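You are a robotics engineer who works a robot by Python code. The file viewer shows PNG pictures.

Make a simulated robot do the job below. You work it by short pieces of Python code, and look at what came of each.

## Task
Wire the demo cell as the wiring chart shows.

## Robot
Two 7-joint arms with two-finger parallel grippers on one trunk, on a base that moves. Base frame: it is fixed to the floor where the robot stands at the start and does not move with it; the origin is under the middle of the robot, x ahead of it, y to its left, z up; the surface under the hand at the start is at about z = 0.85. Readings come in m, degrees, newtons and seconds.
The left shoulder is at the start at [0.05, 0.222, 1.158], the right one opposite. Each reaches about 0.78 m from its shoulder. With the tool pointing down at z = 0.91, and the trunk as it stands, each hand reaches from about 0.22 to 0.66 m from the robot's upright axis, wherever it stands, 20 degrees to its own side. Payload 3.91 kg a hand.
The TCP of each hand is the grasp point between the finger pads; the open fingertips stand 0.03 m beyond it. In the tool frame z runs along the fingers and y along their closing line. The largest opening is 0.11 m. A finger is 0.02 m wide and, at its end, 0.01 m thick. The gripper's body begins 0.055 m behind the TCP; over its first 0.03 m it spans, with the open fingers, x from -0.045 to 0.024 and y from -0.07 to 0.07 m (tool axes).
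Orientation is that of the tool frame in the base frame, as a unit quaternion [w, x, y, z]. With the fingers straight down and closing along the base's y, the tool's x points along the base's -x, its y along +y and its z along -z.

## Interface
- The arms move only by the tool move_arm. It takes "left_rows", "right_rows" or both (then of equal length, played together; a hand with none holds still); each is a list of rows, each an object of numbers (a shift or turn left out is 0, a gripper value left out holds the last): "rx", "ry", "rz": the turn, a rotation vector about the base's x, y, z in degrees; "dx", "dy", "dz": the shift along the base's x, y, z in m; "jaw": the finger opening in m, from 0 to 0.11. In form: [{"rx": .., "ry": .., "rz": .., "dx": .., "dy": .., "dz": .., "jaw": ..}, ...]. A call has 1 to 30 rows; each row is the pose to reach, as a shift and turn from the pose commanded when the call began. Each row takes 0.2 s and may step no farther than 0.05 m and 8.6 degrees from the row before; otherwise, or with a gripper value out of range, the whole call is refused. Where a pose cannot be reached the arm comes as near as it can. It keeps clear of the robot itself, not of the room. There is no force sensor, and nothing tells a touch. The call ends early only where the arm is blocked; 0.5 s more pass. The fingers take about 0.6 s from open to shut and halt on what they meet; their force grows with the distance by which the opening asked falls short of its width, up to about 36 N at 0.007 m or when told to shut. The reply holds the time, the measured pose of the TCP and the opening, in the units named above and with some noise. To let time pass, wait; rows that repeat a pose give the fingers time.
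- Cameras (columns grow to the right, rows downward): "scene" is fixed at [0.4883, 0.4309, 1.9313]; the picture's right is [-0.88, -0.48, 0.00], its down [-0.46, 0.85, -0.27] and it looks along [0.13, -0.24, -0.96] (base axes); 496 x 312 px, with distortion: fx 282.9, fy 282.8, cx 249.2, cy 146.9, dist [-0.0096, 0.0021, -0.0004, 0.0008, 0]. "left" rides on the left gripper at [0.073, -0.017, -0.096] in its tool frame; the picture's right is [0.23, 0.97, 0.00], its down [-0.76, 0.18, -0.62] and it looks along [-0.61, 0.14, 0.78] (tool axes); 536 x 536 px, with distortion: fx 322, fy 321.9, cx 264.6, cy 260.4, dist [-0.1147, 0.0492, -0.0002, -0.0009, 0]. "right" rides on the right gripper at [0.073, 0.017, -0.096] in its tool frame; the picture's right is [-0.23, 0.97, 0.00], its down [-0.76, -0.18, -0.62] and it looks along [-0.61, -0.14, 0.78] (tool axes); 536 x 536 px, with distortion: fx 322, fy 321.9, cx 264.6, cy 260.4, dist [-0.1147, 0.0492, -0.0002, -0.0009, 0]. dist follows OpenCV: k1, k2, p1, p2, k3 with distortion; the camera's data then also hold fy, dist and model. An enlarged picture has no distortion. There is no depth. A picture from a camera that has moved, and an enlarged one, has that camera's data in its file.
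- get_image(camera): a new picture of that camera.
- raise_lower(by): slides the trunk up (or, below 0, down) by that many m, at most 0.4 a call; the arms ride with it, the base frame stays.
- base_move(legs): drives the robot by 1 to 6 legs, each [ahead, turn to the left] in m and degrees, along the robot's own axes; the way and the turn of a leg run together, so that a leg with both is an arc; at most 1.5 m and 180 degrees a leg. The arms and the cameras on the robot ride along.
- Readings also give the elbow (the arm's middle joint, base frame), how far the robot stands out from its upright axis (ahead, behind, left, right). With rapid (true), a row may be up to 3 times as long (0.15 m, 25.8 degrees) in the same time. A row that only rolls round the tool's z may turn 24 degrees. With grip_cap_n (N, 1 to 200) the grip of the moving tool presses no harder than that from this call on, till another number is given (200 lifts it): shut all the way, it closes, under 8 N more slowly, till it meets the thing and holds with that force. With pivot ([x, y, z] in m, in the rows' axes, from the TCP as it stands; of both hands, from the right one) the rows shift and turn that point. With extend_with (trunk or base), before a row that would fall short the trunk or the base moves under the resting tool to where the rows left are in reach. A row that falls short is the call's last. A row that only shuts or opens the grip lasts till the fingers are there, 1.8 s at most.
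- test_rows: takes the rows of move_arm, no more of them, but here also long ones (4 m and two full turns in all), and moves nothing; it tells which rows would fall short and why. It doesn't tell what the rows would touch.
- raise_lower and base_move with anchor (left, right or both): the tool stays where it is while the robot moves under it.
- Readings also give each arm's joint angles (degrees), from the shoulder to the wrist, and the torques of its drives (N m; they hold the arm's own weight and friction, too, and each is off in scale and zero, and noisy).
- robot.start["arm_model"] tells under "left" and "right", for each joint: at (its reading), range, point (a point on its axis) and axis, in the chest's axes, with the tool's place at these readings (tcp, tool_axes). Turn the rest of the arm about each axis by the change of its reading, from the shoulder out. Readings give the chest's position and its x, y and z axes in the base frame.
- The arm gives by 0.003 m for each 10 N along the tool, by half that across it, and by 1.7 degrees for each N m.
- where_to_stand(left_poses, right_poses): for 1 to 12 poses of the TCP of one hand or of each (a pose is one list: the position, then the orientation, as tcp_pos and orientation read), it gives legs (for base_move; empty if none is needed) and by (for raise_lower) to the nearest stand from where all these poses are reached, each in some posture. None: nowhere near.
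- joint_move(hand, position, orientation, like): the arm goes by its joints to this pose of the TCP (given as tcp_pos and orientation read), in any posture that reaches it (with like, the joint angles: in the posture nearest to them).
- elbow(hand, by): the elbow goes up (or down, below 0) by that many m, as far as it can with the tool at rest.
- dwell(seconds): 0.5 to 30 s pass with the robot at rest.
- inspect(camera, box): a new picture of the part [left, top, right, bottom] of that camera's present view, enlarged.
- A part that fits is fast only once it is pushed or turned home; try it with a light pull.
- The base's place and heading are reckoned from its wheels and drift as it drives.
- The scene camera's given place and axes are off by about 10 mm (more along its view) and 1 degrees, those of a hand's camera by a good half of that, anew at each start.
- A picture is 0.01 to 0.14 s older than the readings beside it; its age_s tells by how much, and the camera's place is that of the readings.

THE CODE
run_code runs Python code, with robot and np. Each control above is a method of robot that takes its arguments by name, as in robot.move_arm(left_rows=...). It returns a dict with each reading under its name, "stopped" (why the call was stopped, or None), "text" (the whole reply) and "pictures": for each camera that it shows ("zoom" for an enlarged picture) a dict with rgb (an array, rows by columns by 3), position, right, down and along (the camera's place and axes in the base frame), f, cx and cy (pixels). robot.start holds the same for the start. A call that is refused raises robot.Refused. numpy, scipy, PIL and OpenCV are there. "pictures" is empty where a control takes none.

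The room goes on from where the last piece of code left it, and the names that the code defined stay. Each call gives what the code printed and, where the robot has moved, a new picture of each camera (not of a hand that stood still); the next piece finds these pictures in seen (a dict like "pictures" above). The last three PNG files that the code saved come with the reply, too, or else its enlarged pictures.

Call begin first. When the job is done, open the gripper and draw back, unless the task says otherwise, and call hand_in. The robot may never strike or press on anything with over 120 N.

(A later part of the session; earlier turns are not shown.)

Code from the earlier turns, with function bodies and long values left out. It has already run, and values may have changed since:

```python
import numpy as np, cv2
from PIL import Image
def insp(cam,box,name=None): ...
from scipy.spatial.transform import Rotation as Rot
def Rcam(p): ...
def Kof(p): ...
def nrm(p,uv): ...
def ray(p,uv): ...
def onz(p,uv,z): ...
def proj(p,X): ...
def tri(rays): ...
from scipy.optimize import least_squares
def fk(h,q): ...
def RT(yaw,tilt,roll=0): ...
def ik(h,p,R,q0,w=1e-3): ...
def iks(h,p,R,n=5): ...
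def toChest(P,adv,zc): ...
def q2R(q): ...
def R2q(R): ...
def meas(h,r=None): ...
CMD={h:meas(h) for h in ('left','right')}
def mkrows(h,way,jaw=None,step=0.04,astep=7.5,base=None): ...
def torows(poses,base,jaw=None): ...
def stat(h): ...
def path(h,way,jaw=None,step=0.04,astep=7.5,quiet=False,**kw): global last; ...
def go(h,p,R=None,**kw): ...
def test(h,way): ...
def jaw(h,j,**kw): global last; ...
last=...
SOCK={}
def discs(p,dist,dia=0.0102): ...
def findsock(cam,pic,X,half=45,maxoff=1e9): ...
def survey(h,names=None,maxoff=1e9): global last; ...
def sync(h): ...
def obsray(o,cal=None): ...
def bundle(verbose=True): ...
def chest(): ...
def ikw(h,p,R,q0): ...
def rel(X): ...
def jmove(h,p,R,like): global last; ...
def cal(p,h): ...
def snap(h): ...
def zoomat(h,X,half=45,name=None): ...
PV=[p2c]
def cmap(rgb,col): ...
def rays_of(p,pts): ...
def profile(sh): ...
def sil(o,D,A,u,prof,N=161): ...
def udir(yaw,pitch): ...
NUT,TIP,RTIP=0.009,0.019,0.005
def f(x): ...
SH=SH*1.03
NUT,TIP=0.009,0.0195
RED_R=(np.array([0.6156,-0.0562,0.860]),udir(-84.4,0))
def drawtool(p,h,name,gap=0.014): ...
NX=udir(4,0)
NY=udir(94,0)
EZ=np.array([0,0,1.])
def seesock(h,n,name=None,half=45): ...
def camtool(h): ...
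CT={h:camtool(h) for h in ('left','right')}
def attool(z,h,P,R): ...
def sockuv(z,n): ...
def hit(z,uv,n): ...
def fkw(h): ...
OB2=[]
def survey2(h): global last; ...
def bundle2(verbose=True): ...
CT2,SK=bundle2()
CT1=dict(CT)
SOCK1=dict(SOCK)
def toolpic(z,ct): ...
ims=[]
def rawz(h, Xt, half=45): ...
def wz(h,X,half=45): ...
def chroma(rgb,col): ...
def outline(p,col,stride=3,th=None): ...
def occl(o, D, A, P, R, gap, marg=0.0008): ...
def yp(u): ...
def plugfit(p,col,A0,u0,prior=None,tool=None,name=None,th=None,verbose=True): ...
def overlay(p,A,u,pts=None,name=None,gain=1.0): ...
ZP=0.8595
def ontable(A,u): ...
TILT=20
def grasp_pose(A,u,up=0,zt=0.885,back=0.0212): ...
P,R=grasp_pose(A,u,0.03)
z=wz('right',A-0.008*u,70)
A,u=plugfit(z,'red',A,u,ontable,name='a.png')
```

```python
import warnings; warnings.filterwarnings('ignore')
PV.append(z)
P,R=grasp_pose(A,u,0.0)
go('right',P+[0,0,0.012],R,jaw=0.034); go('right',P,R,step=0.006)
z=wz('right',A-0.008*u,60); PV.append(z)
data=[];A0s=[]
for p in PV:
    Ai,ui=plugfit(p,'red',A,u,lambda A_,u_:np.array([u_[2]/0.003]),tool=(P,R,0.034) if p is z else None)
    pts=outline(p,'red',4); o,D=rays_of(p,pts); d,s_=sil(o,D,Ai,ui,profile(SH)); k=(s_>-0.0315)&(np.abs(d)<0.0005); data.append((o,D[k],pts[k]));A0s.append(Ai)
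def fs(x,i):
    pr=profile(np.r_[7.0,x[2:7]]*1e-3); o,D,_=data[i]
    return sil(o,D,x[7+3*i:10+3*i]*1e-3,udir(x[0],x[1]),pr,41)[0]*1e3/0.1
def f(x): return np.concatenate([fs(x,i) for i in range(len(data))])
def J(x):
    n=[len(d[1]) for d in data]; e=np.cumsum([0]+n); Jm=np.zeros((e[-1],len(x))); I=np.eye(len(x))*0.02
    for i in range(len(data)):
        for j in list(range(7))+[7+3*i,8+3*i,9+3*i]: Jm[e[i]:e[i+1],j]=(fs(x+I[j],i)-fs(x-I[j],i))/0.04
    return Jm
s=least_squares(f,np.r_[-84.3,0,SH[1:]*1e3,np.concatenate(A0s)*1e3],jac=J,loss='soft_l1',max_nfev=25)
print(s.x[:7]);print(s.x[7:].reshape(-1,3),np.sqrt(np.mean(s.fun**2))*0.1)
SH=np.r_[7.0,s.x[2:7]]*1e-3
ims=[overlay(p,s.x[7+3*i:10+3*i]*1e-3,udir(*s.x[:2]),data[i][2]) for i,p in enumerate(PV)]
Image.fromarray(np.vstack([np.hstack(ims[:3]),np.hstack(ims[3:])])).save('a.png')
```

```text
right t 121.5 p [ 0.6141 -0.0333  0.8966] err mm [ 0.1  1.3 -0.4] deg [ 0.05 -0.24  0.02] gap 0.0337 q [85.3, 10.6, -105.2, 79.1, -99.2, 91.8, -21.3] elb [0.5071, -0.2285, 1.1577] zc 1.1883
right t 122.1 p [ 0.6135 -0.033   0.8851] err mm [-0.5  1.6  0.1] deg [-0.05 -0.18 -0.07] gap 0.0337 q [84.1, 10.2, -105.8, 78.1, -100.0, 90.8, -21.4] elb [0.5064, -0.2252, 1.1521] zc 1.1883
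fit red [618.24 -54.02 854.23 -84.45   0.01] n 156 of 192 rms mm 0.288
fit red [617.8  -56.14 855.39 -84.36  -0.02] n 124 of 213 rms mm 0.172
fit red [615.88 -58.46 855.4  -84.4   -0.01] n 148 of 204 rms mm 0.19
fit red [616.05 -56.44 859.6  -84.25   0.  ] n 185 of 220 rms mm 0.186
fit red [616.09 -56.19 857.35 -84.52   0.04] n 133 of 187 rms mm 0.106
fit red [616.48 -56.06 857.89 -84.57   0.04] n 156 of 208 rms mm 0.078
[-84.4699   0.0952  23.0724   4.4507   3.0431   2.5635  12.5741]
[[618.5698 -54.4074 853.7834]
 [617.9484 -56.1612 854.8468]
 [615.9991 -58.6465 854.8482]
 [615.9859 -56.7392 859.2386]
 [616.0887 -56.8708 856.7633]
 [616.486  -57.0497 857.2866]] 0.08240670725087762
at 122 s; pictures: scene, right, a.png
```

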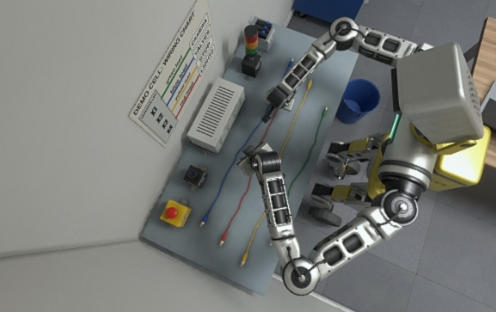

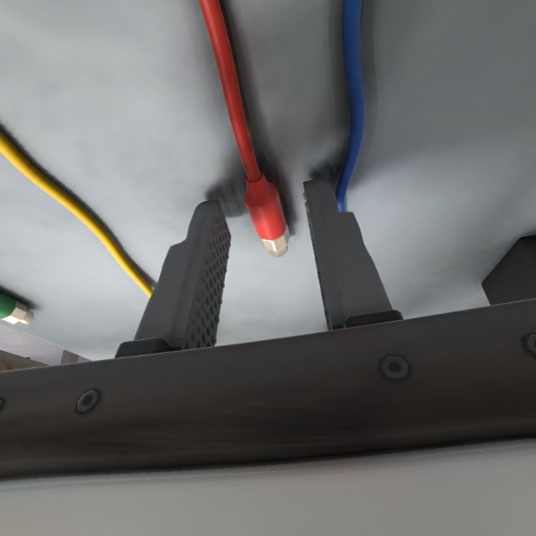

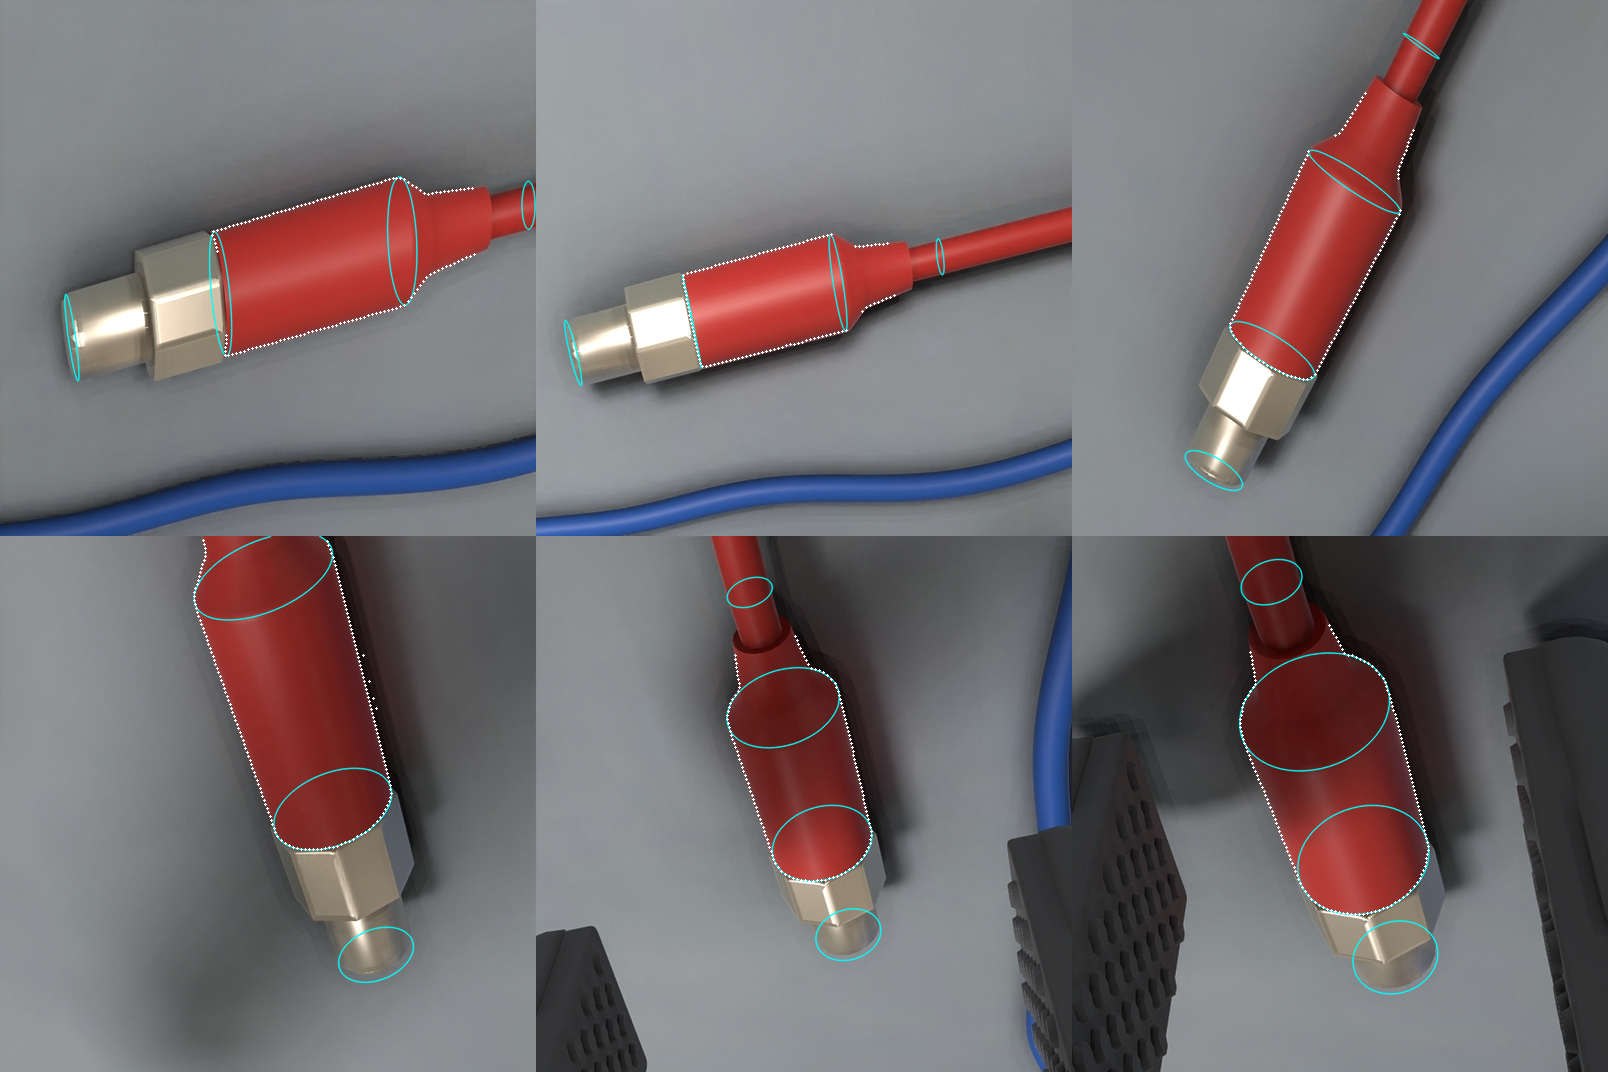

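```python
SH=np.array([7.0,23.07,4.45,3.04,3.43,7.0])*0.985e-3; RTIP=0.0047; TIP=0.0193
def inhand(h,col,A0t=None,u0t=None,name=None,prior=True,verbose=True):
    # returns plug reference point and axis in the tool frame; fit is done in a level frame R0
    R0=RT(0,TILT)
    if A0t is None: A0t=R0.T@np.array([0.0212,0,-0.026]); u0t=R0.T@np.array([1.,0,0])
    z=attool(rawz(h,A0t-0.008*u0t,55),h,np.zeros(3),R0)
    pr=(lambda A_,u_:np.array([u_[1]/0.02])) if prior else None
    A_,u_=plugfit(z,col,R0@A0t,R0@u0t,pr,tool=(np.zeros(3),R0,max(last[h+'_finger_gap'],0.0135)),name=name,verbose=verbose)
    return R0.T@A_,R0.T@u_,z
At,ut,z0=inhand('right','red',name='a.png')
jaw('right',0.0)
At,ut,z1=inhand('right','red',At,ut,name='a.png')
go('right',CMD['right'][0]+[0,0,0.04],step=0.015)
At,ut,z2=inhand('right','red',At,ut,name='a.png')
Image.fromarray(np.hstack([z1['ov'],z2['ov'],z2['rgb']])).save('a.png')
```

```text
fit red [ 20.43   0.48 -26.16  -0.37  -0.6 ] n 208 of 305 rms mm 0.168
right t 122.7 p [ 0.6136 -0.033   0.8851] err mm [-0.4  1.6  0.1] deg [ 0.05 -0.24  0.02] gap 0.0131 q [84.1, 10.2, -105.8, 78.1, -100.0, 90.8, -21.4] elb [0.5064, -0.2252, 1.1521] zc 1.1883
fit red [ -3.53   4.92  -9.67  -1.87 -20.69] n 116 of 482 rms mm 0.304
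right t 123.7 p [ 0.6134 -0.0345  0.9257] err mm [-0.6  0.1  0.7] deg [ 0.05 -0.24  0.02] gap 0.0131 q [88.1, 11.5, -103.4, 81.2, -97.2, 94.6, -21.2] elb [0.5082, -0.2349, 1.1752] zc 1.1883
fit red [ 24.64  -0.04 -28.46   1.26   4.83] n 53 of 225 rms mm 0.047
at 124 s; pictures: scene, right, a.png
```

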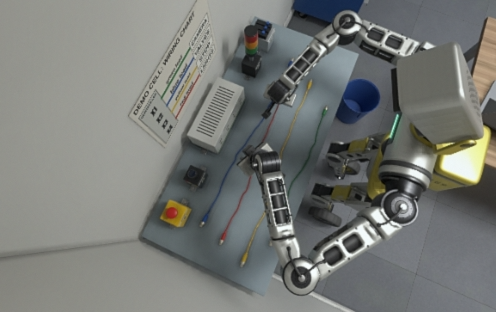

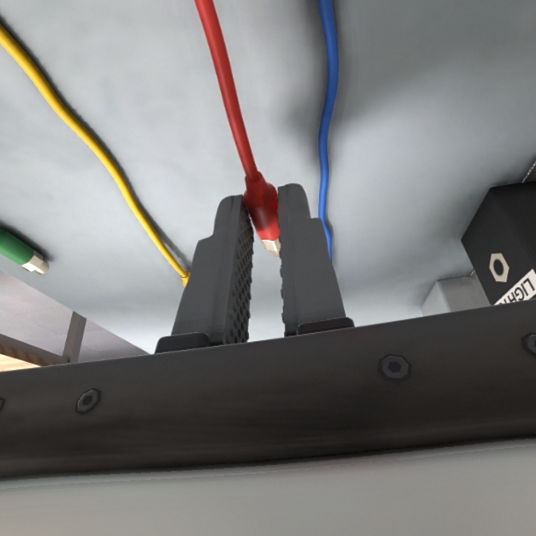

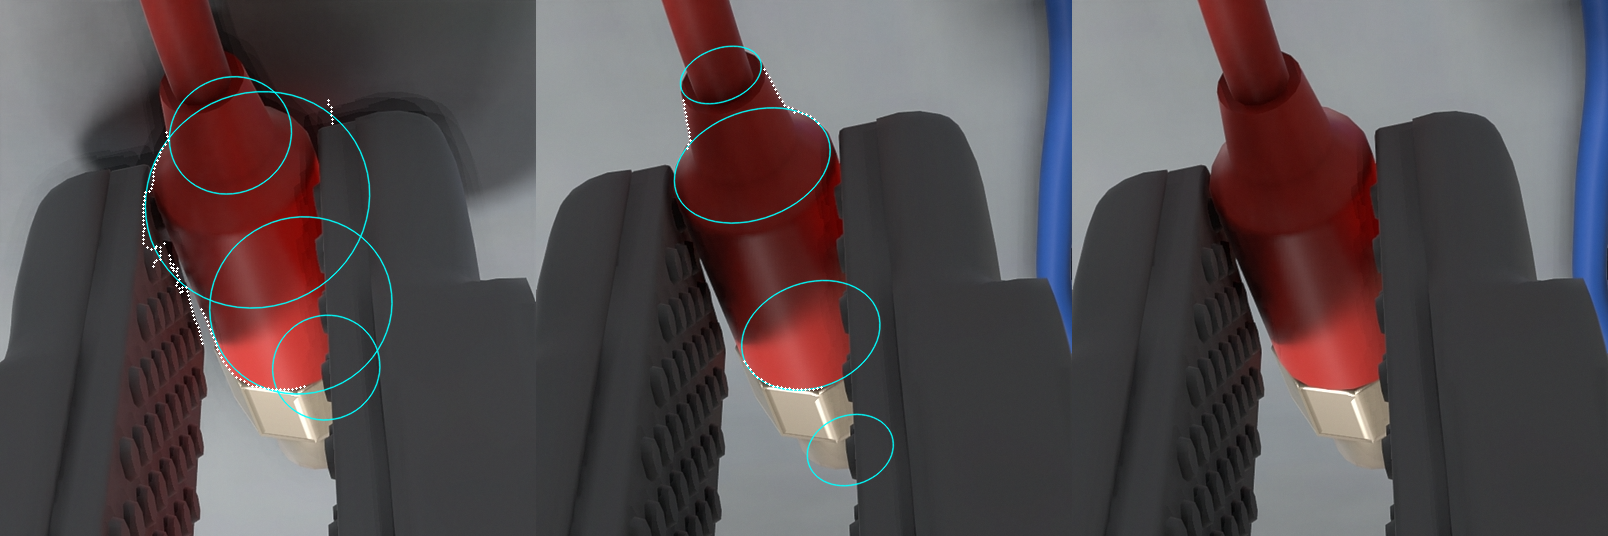

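```python
R0=RT(0,TILT)
Image.fromarray(np.hstack([z0['ov'],z0['rgb']])).save('a.png')
A0=np.array([20.43,0.48,-26.16])*1e-3; u0=udir(-0.37,-0.6)
Image.fromarray(np.hstack([overlay(z1,A0,u0),overlay(z2,A0,u0)])).save('b.png')
```

```text
at 124 s; pictures: a.png, b.png
```

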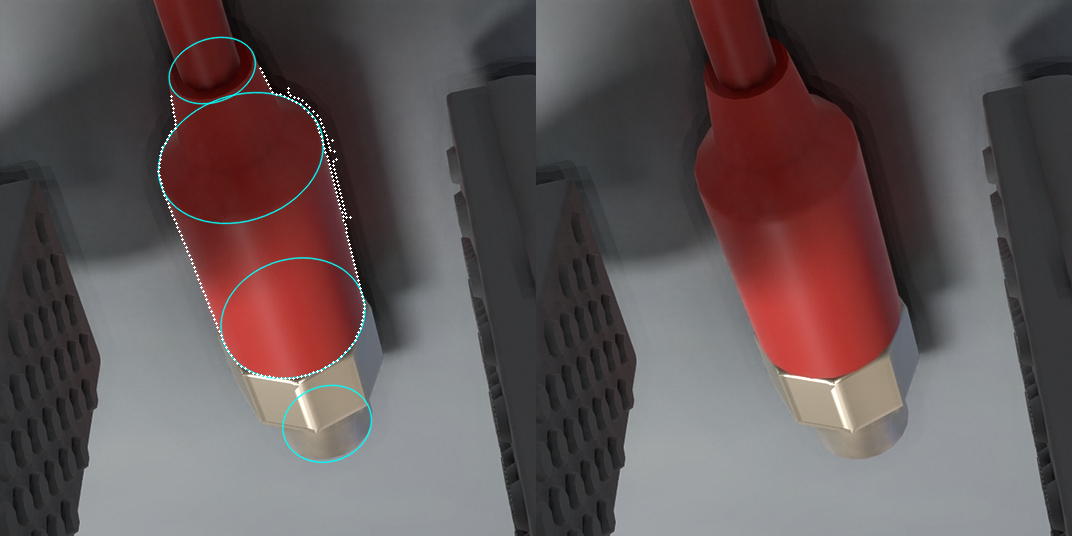

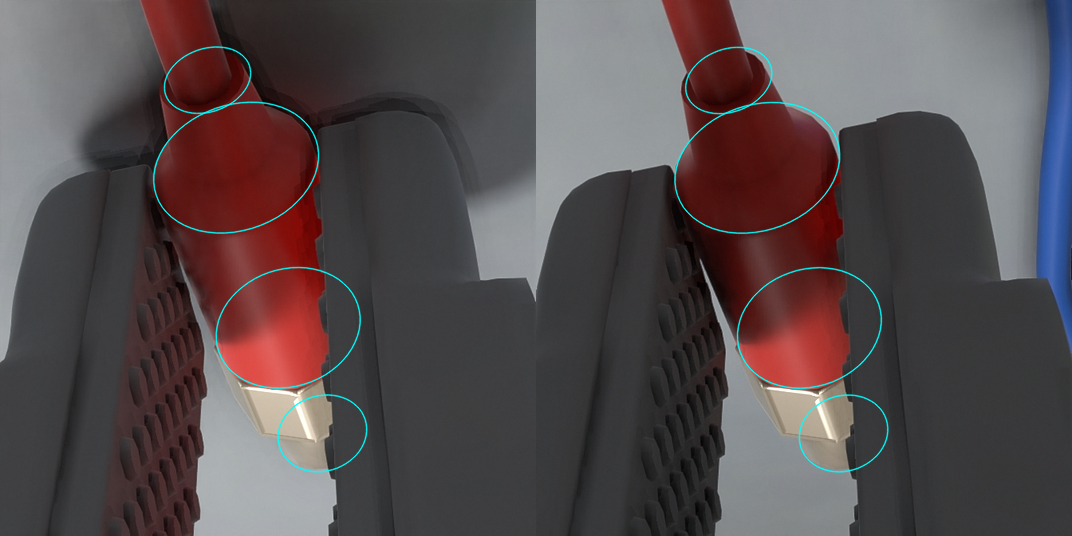

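```python
HELD={}
def refit(h,col,name=None,sp=0.0007,sa=0.015,verbose=True):
    A0,u0=HELD[h]  # level frame
    z=attool(rawz(h,R0.T@(A0-0.008*u0),55),h,np.zeros(3),R0)
    pr=lambda A_,u_:np.r_[(A_-A0)/np.array([sp,0.002,sp]),(u_-u0)[1:]/sa]*2
    A_,u_=plugfit(z,col,A0,u0,pr,tool=(np.zeros(3),R0,max(last[h+'_finger_gap'],0.0135)),name=name,verbose=verbose)
    return A_,u_,z
HELD['right']=(np.array([20.4,0.4,-26.1])*1e-3,udir(-0.3,-0.2))
A_,u_,z=refit('right','red'); HELD['right']=(A_,u_)
def toolfor(h,A,yaw,pitch=0):
    # tool pose that puts the held plug's reference point at A, its axis along yaw/pitch
    Ah,uh=HELD[h]; y,p=yp(uh)
    Q=Rot.from_euler('ZY',[yaw,-pitch],degrees=True).as_matrix()@Rot.from_euler('ZY',[y,-p],degrees=True).as_matrix().T
    return np.array(A)-Q@Ah,Q@R0
def plugnow(h):
    P,R=CMD[h]; Ah,uh=HELD[h]; Q=R@R0.T; return P+Q@Ah,Q@uh
def pre(h,n,gap,dy=0,dz=0): return toolfor(h,SOCK[n]-(TIP+gap)*NX+dy*NY+dz*EZ,4)
path('right',[toolfor('right',(0.65,-0.10,0.91),-50),toolfor('right',(0.69,-0.139,0.905),4),pre('right','LIGHTS',0.02)],step=0.02,astep=6)
go('left',(0.645,0.07,0.965),RT(-80,35))
A_,u_,z=refit('right','red')
A,u=plugnow('right')
zl=wz('left',A+0.015*NX,50)
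zs=wz('right',SOCK['LIGHTS'],45)
Image.fromarray(np.hstack([z['ov'],overlay(zs,A,u),overlay(zl,A,u)])).save('a.png')
```

```text
fit red [ 20.68   0.41 -26.07   0.11  -0.6 ] n 51 of 222 rms mm 0.093
right t 127.9 p [ 0.7022 -0.1389  0.9228] err mm [-0.1  0.2  0.4] deg [-0.02 -0.15  0.06] gap 0.0131 q [92.3, 37.8, -109.8, 91.7, -108.0, 60.3, -118.6] elb [0.4692, -0.3618, 1.1908] zc 1.1883
left t 130.2 p [0.6465 0.0684 0.9662] err mm [ 1.5 -1.6  1.2] deg [-0.21  0.11 -0.43] gap 0.0296 q [75.7, 31.4, -81.7, 86.5, 97.4, -60.1, -35.4] elb [0.4272, 0.3851, 1.1255] zc 1.187
fit red [ 20.79   0.42 -26.16   0.1   -0.75] n 51 of 245 rms mm 0.058
at 130 s; pictures: scene, right, left, a.png
```

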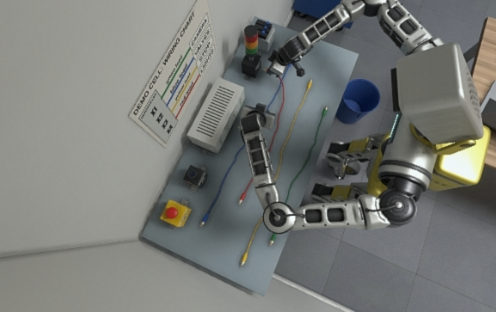

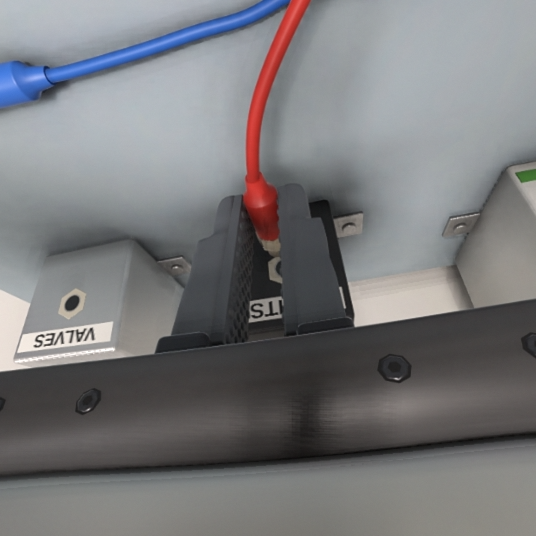

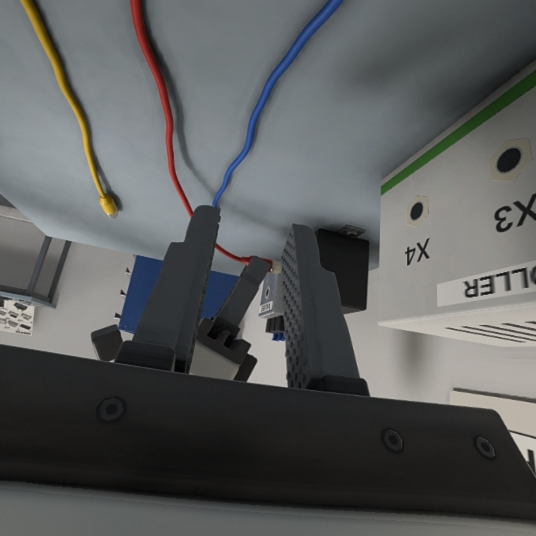

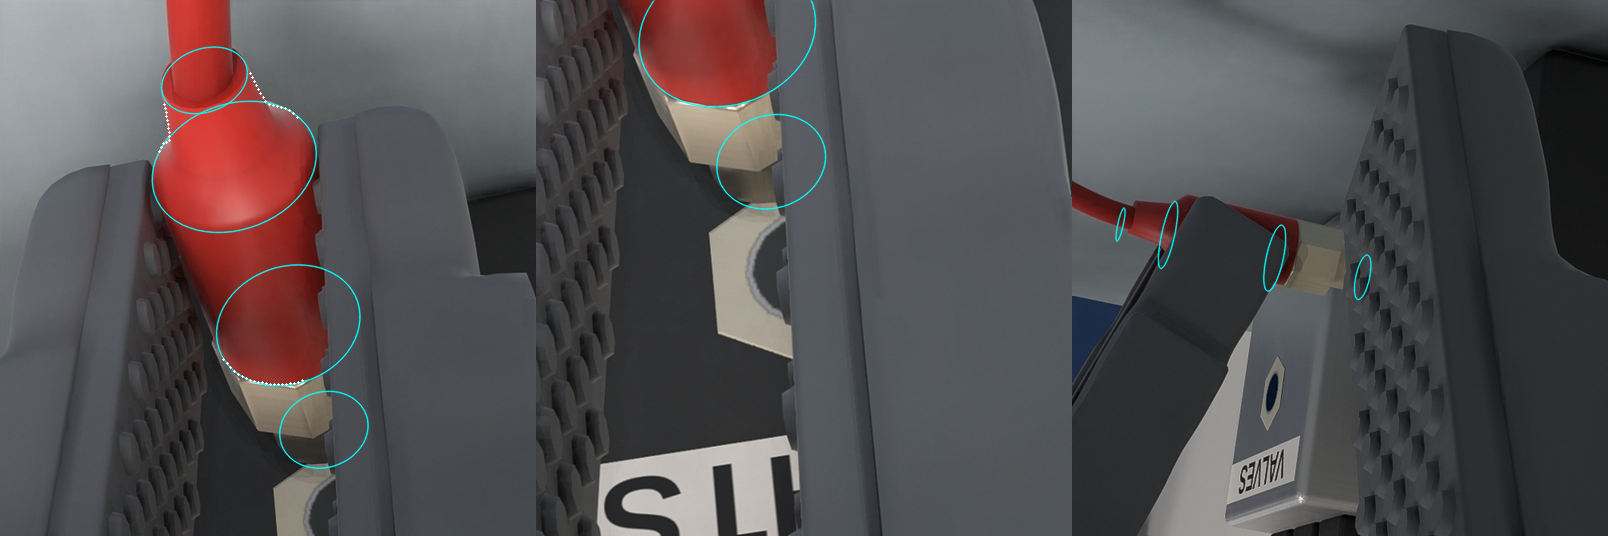

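```python
jaw('left',0.11)
from scipy.ndimage import map_coordinates
def sockpts(Rh,rd=0.0055):
    P=[];N=[];T=[]
    for k in range(6):
        a0,a1=np.radians([90+60*k,150+60*k]); v0=Rh*np.array([np.cos(a0),np.sin(a0)]);v1=Rh*np.array([np.cos(a1),np.sin(a1)])
        n=(v0+v1)/np.linalg.norm(v0+v1)
        for t in np.linspace(0.08,0.92,14): P.append(v0+(v1-v0)*t);N.append(n);T.append(0)
    for a in np.linspace(0,2*np.pi,48,endpoint=False):
        n=np.array([np.cos(a),np.sin(a)]);P.append(rd*n);N.append(n);T.append(1)
    return np.array(P),np.array(N),np.array(T)
def pj(p,X):
    Xc=(X-p['position'])@Rcam(p); return Xc[...,:2]/Xc[...,2:]*p['f']+[p['cx'],p['cy']]
RH=0.011
def sockfit(z,S0,h=None,rng_=0.004,Rh=None,held=True,verbose=True):
    P,N,T=sockpts(Rh or RH); B=np.array([NY,EZ]); X=S0+P@B; Nw=N@B
    o=np.array(z['position']); img=cv2.GaussianBlur(z['rgb'].astype(np.float32),(0,0),1.0)
    ch=[img.mean(2),2.5*(img[...,0]-img[...,2])]
    def visible(X):
        vis=np.ones(len(X),bool)
        if h:
            D=X-o; D/=np.linalg.norm(D,axis=1)[:,None]; Pt,Rt=CMD[h]
            t=np.linspace(0.5,1,150)[None]*np.linalg.norm(X-o,axis=1)[:,None]; Y=(o+D[:,None]*t[...,None]-Pt)@Rt; g=last[h+'_finger_gap']/2
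            vis&=~((np.abs(Y[...,0])<0.0125)&(Y[...,2]<0.031)&(np.abs(Y[...,1])>g-0.0009)&(np.abs(Y[...,1])<g+0.018)).any(1)
            if held:
                A,u=plugnow(h); W=o+D[:,None]*t[...,None]-A; s_=W@u; rho=np.sqrt(np.maximum((W**2).sum(-1)-s_**2,0))
                vis&=~(((s_>-0.03)&(s_<NUT+0.0005)&(rho<0.0087))|((s_>0)&(s_<TIP+0.0005)&(rho<0.0056))).any(1)
        return vis
    c=np.zeros(2)
    for rg,st in ((rng_,0.0002),(0.0005,0.00005)):
        vis=visible(X+c@B); g=np.arange(-rg,rg+1e-9,st); G=np.stack(np.meshgrid(g,g,indexing='ij'),-1).reshape(-1,2)+c
        Y=X[vis][None]+(G@B)[:,None]; e=0.00018
        a=pj(z,Y-e*Nw[vis]); b=pj(z,Y+e*Nw[vis])
        sm=lambda im,q: map_coordinates(im,[q[...,1],q[...,0]],order=1,mode='nearest')
        dl=sm(ch[0],a)-sm(ch[0],b); dc=sm(ch[1],a)-sm(ch[1],b)
        sc=np.where(T[vis]==0,np.sqrt(np.maximum(dc,0)**2+dl**2),np.maximum(-dl,0))
        sc=np.sqrt(sc).mean(1); k=sc.argmax(); c=G[k]
    S=S0+c@B; im=z['rgb'].copy()
    for q,v in zip(pj(z,X+c@B),vis): cv2.circle(im,tuple(np.round(q*8).astype(int).tolist()),8,(0,255,0) if v else (255,0,255),-1,cv2.LINE_AA,3)
    z['sv']=im
    if verbose: print('socket off mm',np.round(c*1000,2),'vis',vis.sum(),'score',round(float(sc[k]),2),'median',round(float(np.median(sc)),2))
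    return S,sc[k]
zv=wz('right',SOCK['VALVES'],45)
for Rh in (0.0105,0.0108,0.011,0.0112,0.0115): print(Rh,end=' '); sockfit(zv,SOCK['VALVES'],None,Rh=Rh)
sockfit(zv,SOCK['VALVES'])
S1,_=sockfit(zs,SOCK['LIGHTS'],'right')
zl=wz('left',A+0.015*NX,45)
Image.fromarray(np.hstack([zv['sv'],zs['sv'],overlay(zl,A,u,gain=1.4)])).save('a.png')
```

```text
left t 130.9 p [0.646  0.0683 0.9661] err mm [ 1.  -1.7  1.1] deg [-0.22 -0.03  0.22] gap 0.1094 q [75.6, 31.6, -81.7, 86.9, 97.0, -59.8, -34.7] elb [0.4293, 0.3889, 1.1236] zc 1.187
0.0105 socket off mm [ 0.8  -0.55] vis 132 score 5.32 median 4.19
0.0108 socket off mm [ 0.85 -0.4 ] vis 132 score 6.68 median 4.81
0.011 socket off mm [ 0.8 -0.5] vis 132 score 6.85 median 4.8
0.0112 socket off mm [ 0.85 -0.55] vis 132 score 6.04 median 4.49
0.0115 socket off mm [ 0.75 -0.7 ] vis 132 score 4.51 median 3.71
socket off mm [ 0.8 -0.5] vis 132 score 6.85 median 4.8
socket off mm [ 0.4  -0.45] vis 23 score 10.53 median 5.81
at 131 s; pictures: scene, left, a.png
```

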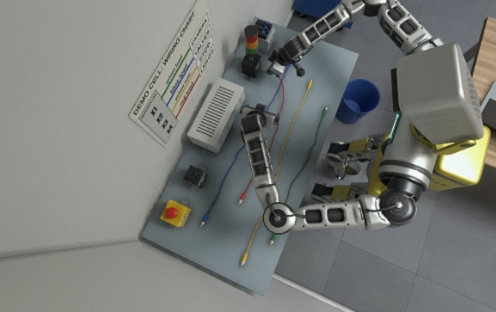

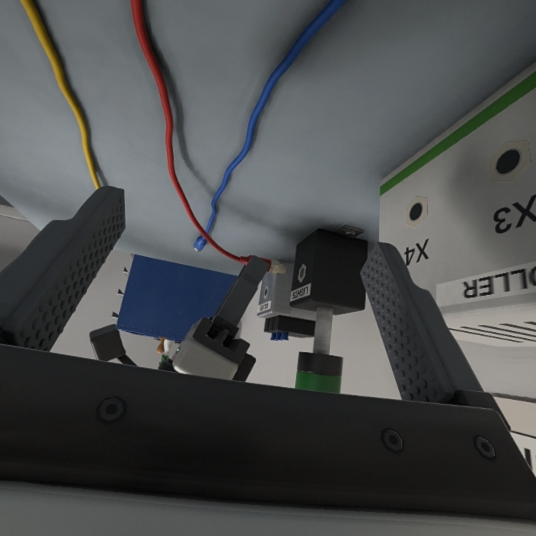

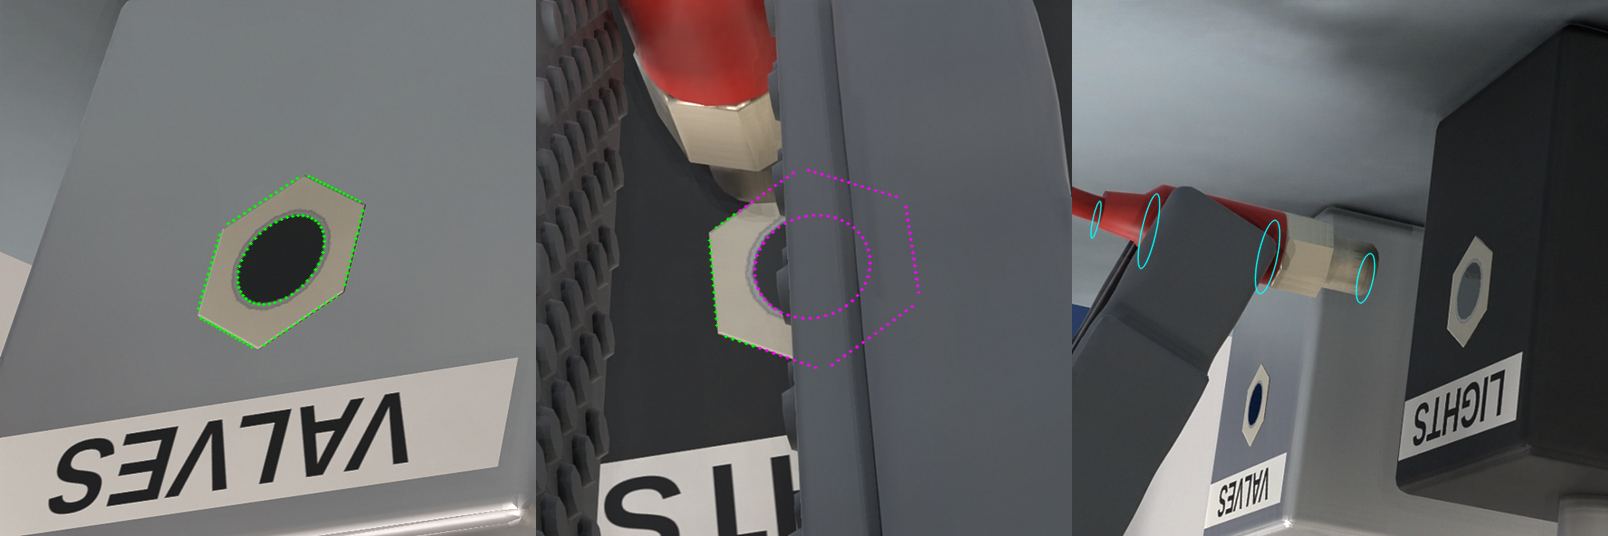

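```python
def align_report(h,n,S=None):
    A,u=plugnow(h); zs=wz(h,SOCK[n],45); S,sc=sockfit(zs,SOCK[n] if S is None else S,h)
    T=A+TIP*u; e=S-T; print('  own cam: gap %.1f  dy %.2f dz %.2f'%(e@NX*1e3,e@NY*1e3,e[2]*1e3))
    return S,e,zs
go('right',*toolfor('right',S1-(TIP+0.004)*NX,4),step=0.005)
S1,e,zs=align_report('right','LIGHTS')
A,u=plugnow('right')
zl=wz('left',A+0.008*NX,45)
Sl,_=sockfit(zl,SOCK['LIGHTS'],None,rng_=0.006)
zl2=dict(zl); zl2['position']=zl['position']-(Sl-S1)
big=cv2.resize(overlay(zl2,A,u,gain=1.5),None,fx=2,fy=2,interpolation=cv2.INTER_CUBIC)
for q in proj(zl2,[S1,A+TIP*u]): cv2.circle(big,tuple(np.round(q*2+0.5).astype(int).tolist()),3,(255,0,0),-1)
Image.fromarray(big).save('b.png')
Image.fromarray(np.hstack([zs['sv'],overlay(zs,A,u),zl['sv']])).save('a.png')
```

```text
right t 132.0 p [ 0.7177 -0.1362  0.9224] err mm [-0.5  1.3  0.4] deg [-0.02 -0.15  0.06] gap 0.0131 q [91.6, 35.6, -109.1, 86.9, -106.2, 59.9, -121.6] elb [0.4749, -0.3521, 1.1894] zc 1.187
socket off mm [-0.35 -0.45] vis 32 score 9.03 median 5.04
  own cam: gap 4.0  dy -0.75 dz 0.00
socket off mm [ 1.35 -1.3 ] vis 132 score 3.43 median 2.93
at 132 s; pictures: scene, right, b.png, a.png
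```

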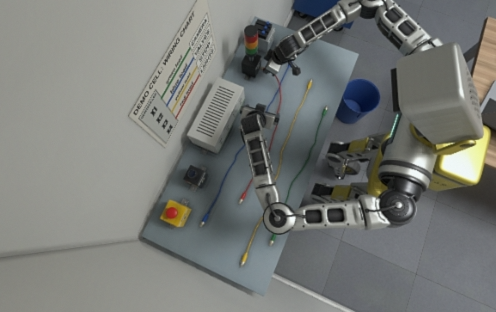

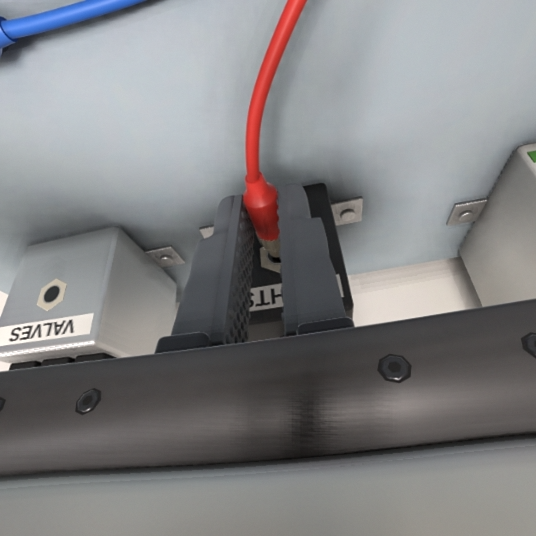

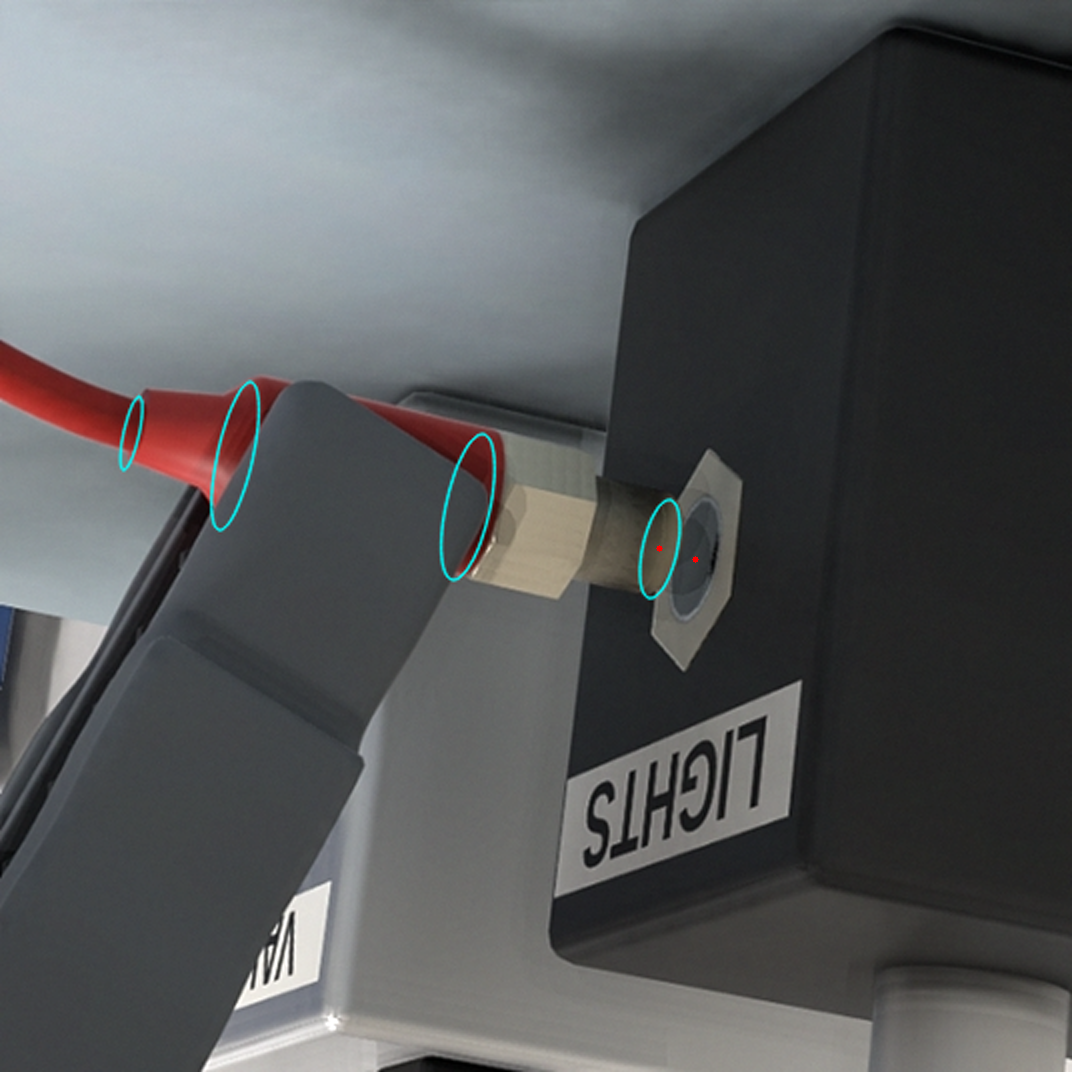

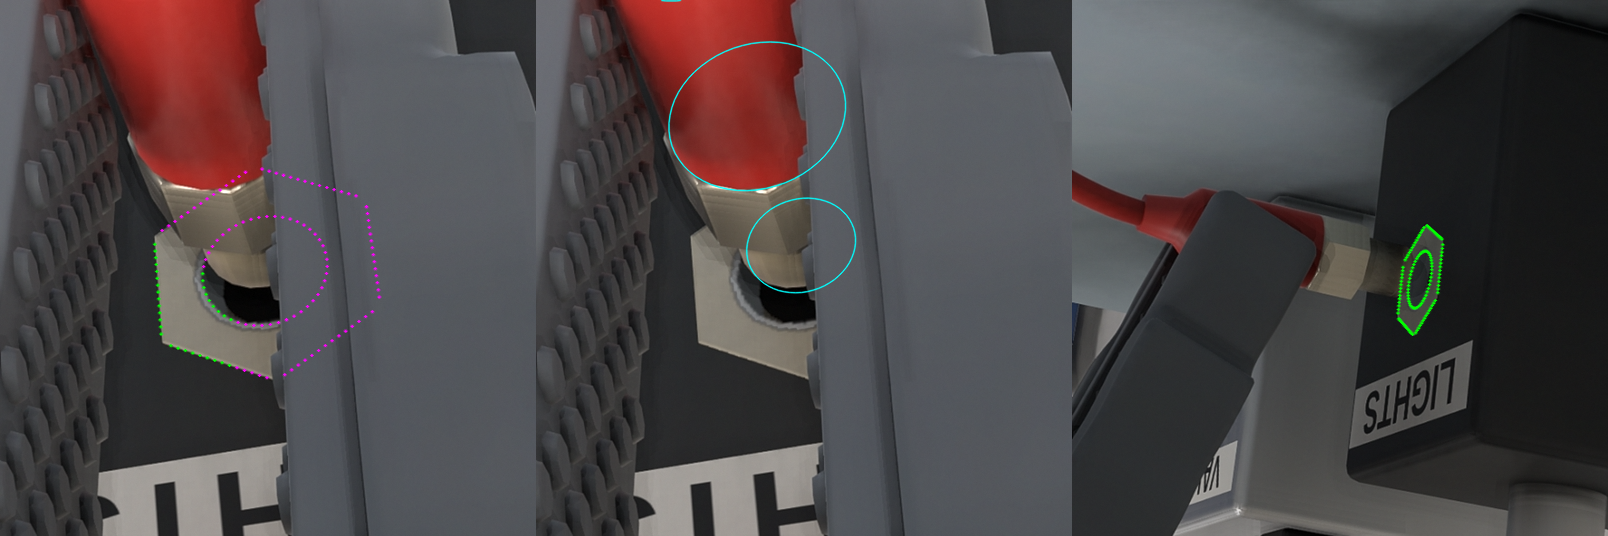

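```python
Sg=S1+0.0003*EZ
def toDepth(h,S,d,step=0.002,**kw): go(h,*toolfor(h,S-(TIP-d)*NX,4),step=step,**kw)
def side(h,obs,S,name=None,gain=1.5):
    A,u=plugnow(h); z=wz(obs,S-0.012*NX,45); im=np.clip(z['rgb']*gain,0,255).astype(np.uint8)
    if name: Image.fromarray(im).save(name)
    return im
ims=[]
for d in (-0.002,0.002,0.005):
    toDepth('right',Sg,d); print(last['right_joint torques']); S_,e,zs=align_report('right','LIGHTS',Sg); ims.append(np.vstack([zs['sv'],side('right','left',Sg)]))
Image.fromarray(np.hstack(ims)).save('a.png')
```

```text
right t 132.6 p [ 0.72   -0.1366  0.9227] err mm [-0.2  1.6  0.4] deg [-0.11 -0.16 -0.07] gap 0.0131 q [91.6, 35.5, -109.1, 86.5, -106.0, 59.8, -122.0] elb [0.4749, -0.3521, 1.1894] zc 1.187
[12.39, -0.42, 5.63, -0.89, -0.16, 0.04, -0.08]
socket off mm [0.15 0.4 ] vis 24 score 9.56 median 5.38
  own cam: gap 2.0  dy 0.15 dz 0.40
right t 133.3 p [ 0.723  -0.1378  0.9215] err mm [-1.2  0.1 -0.8] deg [-0.02 -0.04  0.06] gap 0.013 q [91.4, 35.0, -108.9, 85.3, -105.5, 59.7, -122.8] elb [0.4753, -0.3498, 1.1878] zc 1.187
[12.79, -0.29, 5.63, -1.42, -0.33, -0.04, -0.09]
socket off mm [0.1 0.8] vis 26 score 9.13 median 5.13
  own cam: gap -2.0  dy 0.10 dz 0.80
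right t 134.2 p [ 0.7254 -0.1369  0.922 ] err mm [-1.8  0.8 -0.3] deg [-0.04  0.07  0.18] gap 0.013 q [91.3, 34.8, -108.7, 84.4, -104.9, 59.7, -123.7] elb [0.4782, -0.3497, 1.1873] zc 1.187
[13.79, 0.53, 6.01, -2.83, -0.96, -0.22, -0.08]
socket off mm [0.35 1.45] vis 22 score 8.92 median 5.01
  own cam: gap -5.0  dy 0.35 dz 1.45
at 134 s; pictures: scene, right, a.png
```

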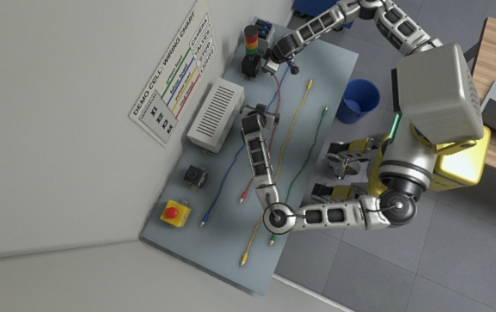

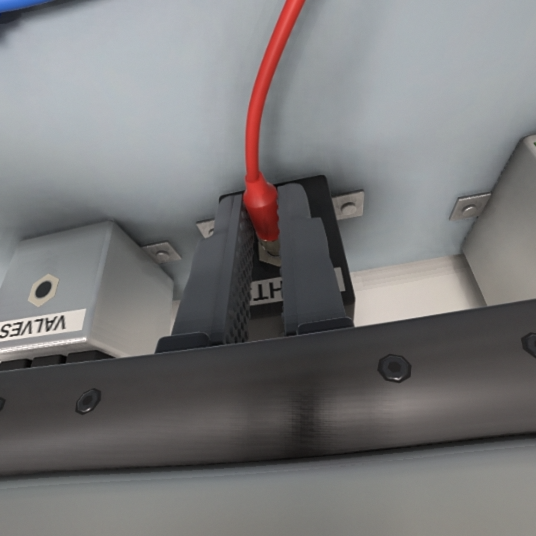

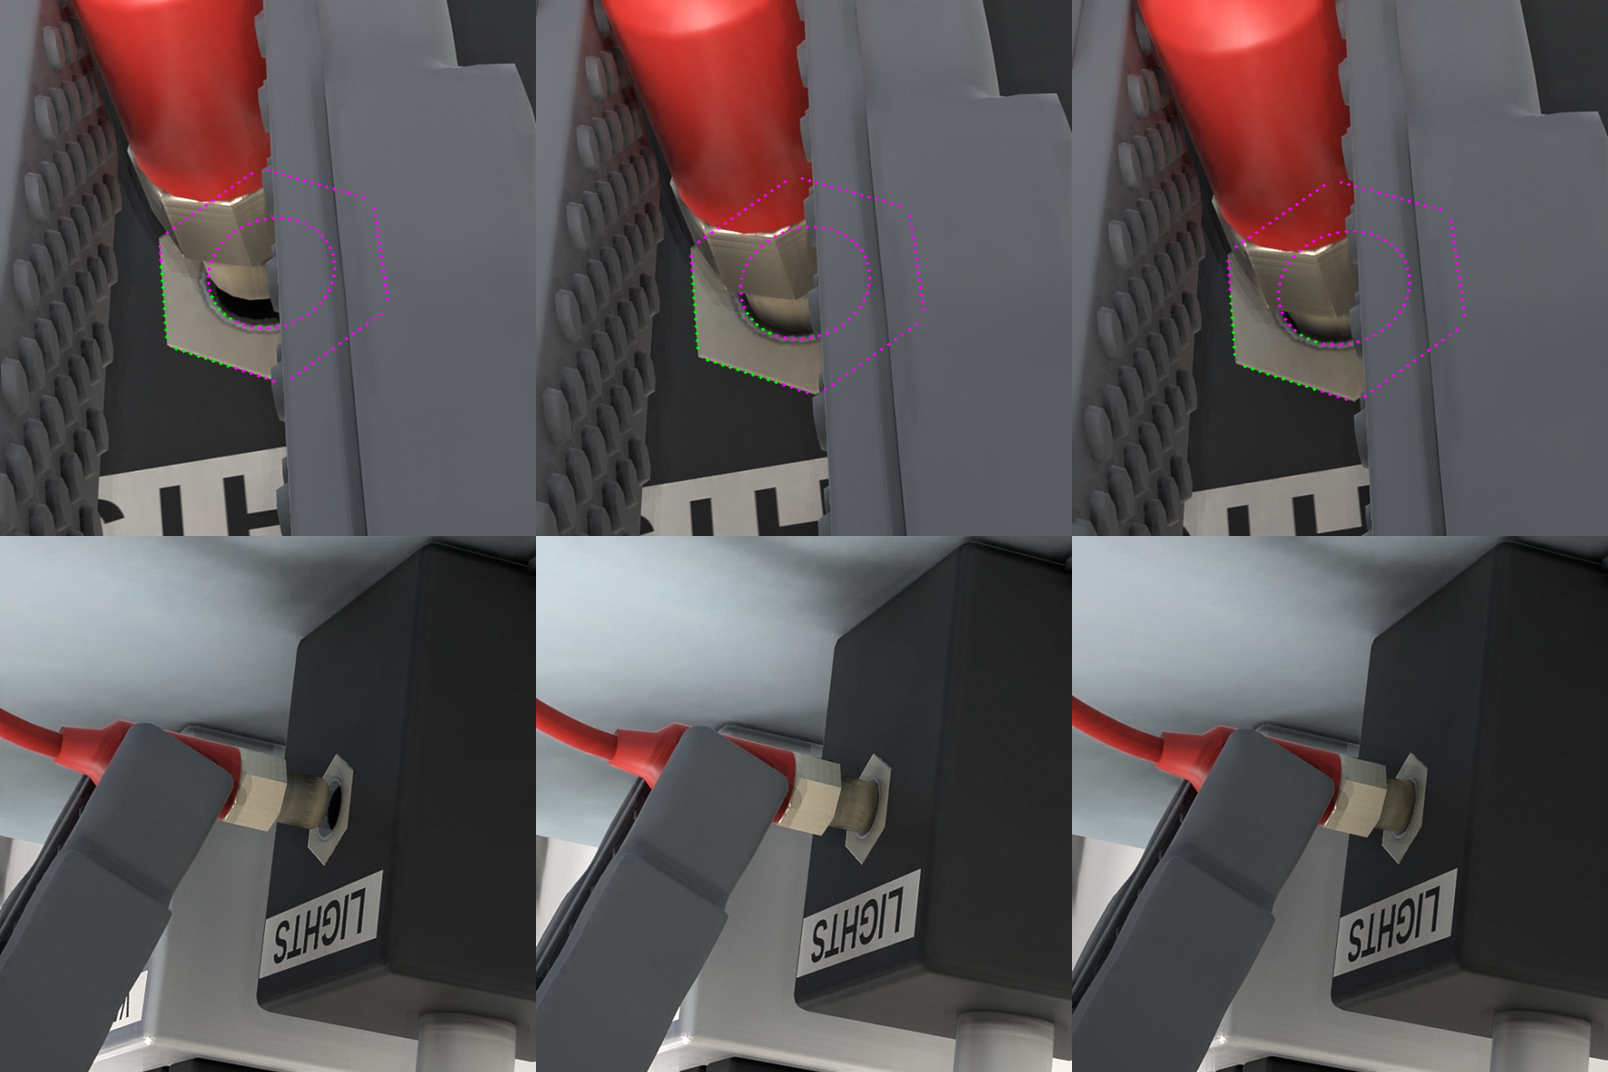

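```python
def jac(h,tip=None):
    q=np.array(last[h+'_joint angles']); c,A=chest(); P,R,_=fk(h,q); J=np.zeros((6,7))
    off=np.array([0,0,0.028])
    for i in range(7):
        dq=np.zeros(7);dq[i]=0.01; P2,R2,_=fk(h,q+dq)
        J[:3,i]=A@((P2+R2@off)-(P+R@off))/np.radians(0.01); J[3:,i]=A@Rot.from_matrix(R2@R.T).as_rotvec()/np.radians(0.01)
    return J
def force(h,t0):
    J=jac(h)[:3]; dt=np.array(last[h+'_joint torques'])-t0; W=1/np.array([0.7,0.7,0.4,0.4,0.1,0.1,0.1])
    F=np.linalg.lstsq(J.T*W[:,None],dt*W,rcond=None)[0]; return np.round([F@NX,F@NY,F[2]],1)
t0=np.array([12.39,-0.42,5.63,-0.89,-0.16,0.04,-0.08]); print(force('right',t0))
ims=[]
for d in (0.008,0.011,0.014):
    toDepth('right',Sg,d); print('F',force('right',t0),last['right_joint torques']); S_,e,zs=align_report('right','LIGHTS',Sg); ims.append(np.vstack([zs['sv'],side('right','left',Sg)]))
Image.fromarray(np.hstack(ims)).save('a.png')
```

```text
[ 4.7 -1.5 -0.1]
right t 134.7 p [ 0.7259 -0.1377  0.9229] err mm [-4.3 -0.2  0.6] deg [-0.12  0.31 -0.07] gap 0.013 q [91.2, 34.4, -108.6, 83.7, -104.6, 59.9, -124.1] elb [0.4817, -0.3472, 1.1864] zc 1.1875
F [ 7.  -0.5 -0.2] [14.53, 0.25, 6.55, -3.02, -1.19, -0.68, -0.1]
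socket off mm [0.7 2.5] vis 18 score 9.11 median 4.24
  own cam: gap -8.0  dy 0.70 dz 2.50
right t 135.3 p [ 0.728  -0.1359  0.9221] err mm [-5.2  1.3 -0.2] deg [-0.19  0.54  0.27] gap 0.013 q [91.1, 34.1, -108.5, 82.9, -103.9, 60.0, -124.9] elb [0.4823, -0.3465, 1.1872] zc 1.1875
F [11.6 -0.8 -1.2] [15.15, 0.43, 6.98, -4.35, -1.84, -1.12, -0.09]
socket off mm [0.9 3.5] vis 11 score 9.49 median 4.99
  own cam: gap -11.0  dy 0.90 dz 3.50
right t 135.9 p [ 0.7309 -0.1366  0.9217] err mm [-5.3  0.4 -0.6] deg [-0.17  0.54  0.16] gap 0.013 q [91.0, 33.6, -108.3, 81.9, -103.6, 60.0, -125.5] elb [0.4795, -0.3447, 1.1838] zc 1.1875
F [10.8  0.  -1.4] [15.12, 0.11, 6.74, -3.52, -1.65, -1.2, -0.06]
socket off mm [-0.25  2.45] vis 11 score 8.89 median 4.74
  own cam: gap -14.0  dy -0.25 dz 2.45
at 136 s; pictures: scene, right, a.png
```

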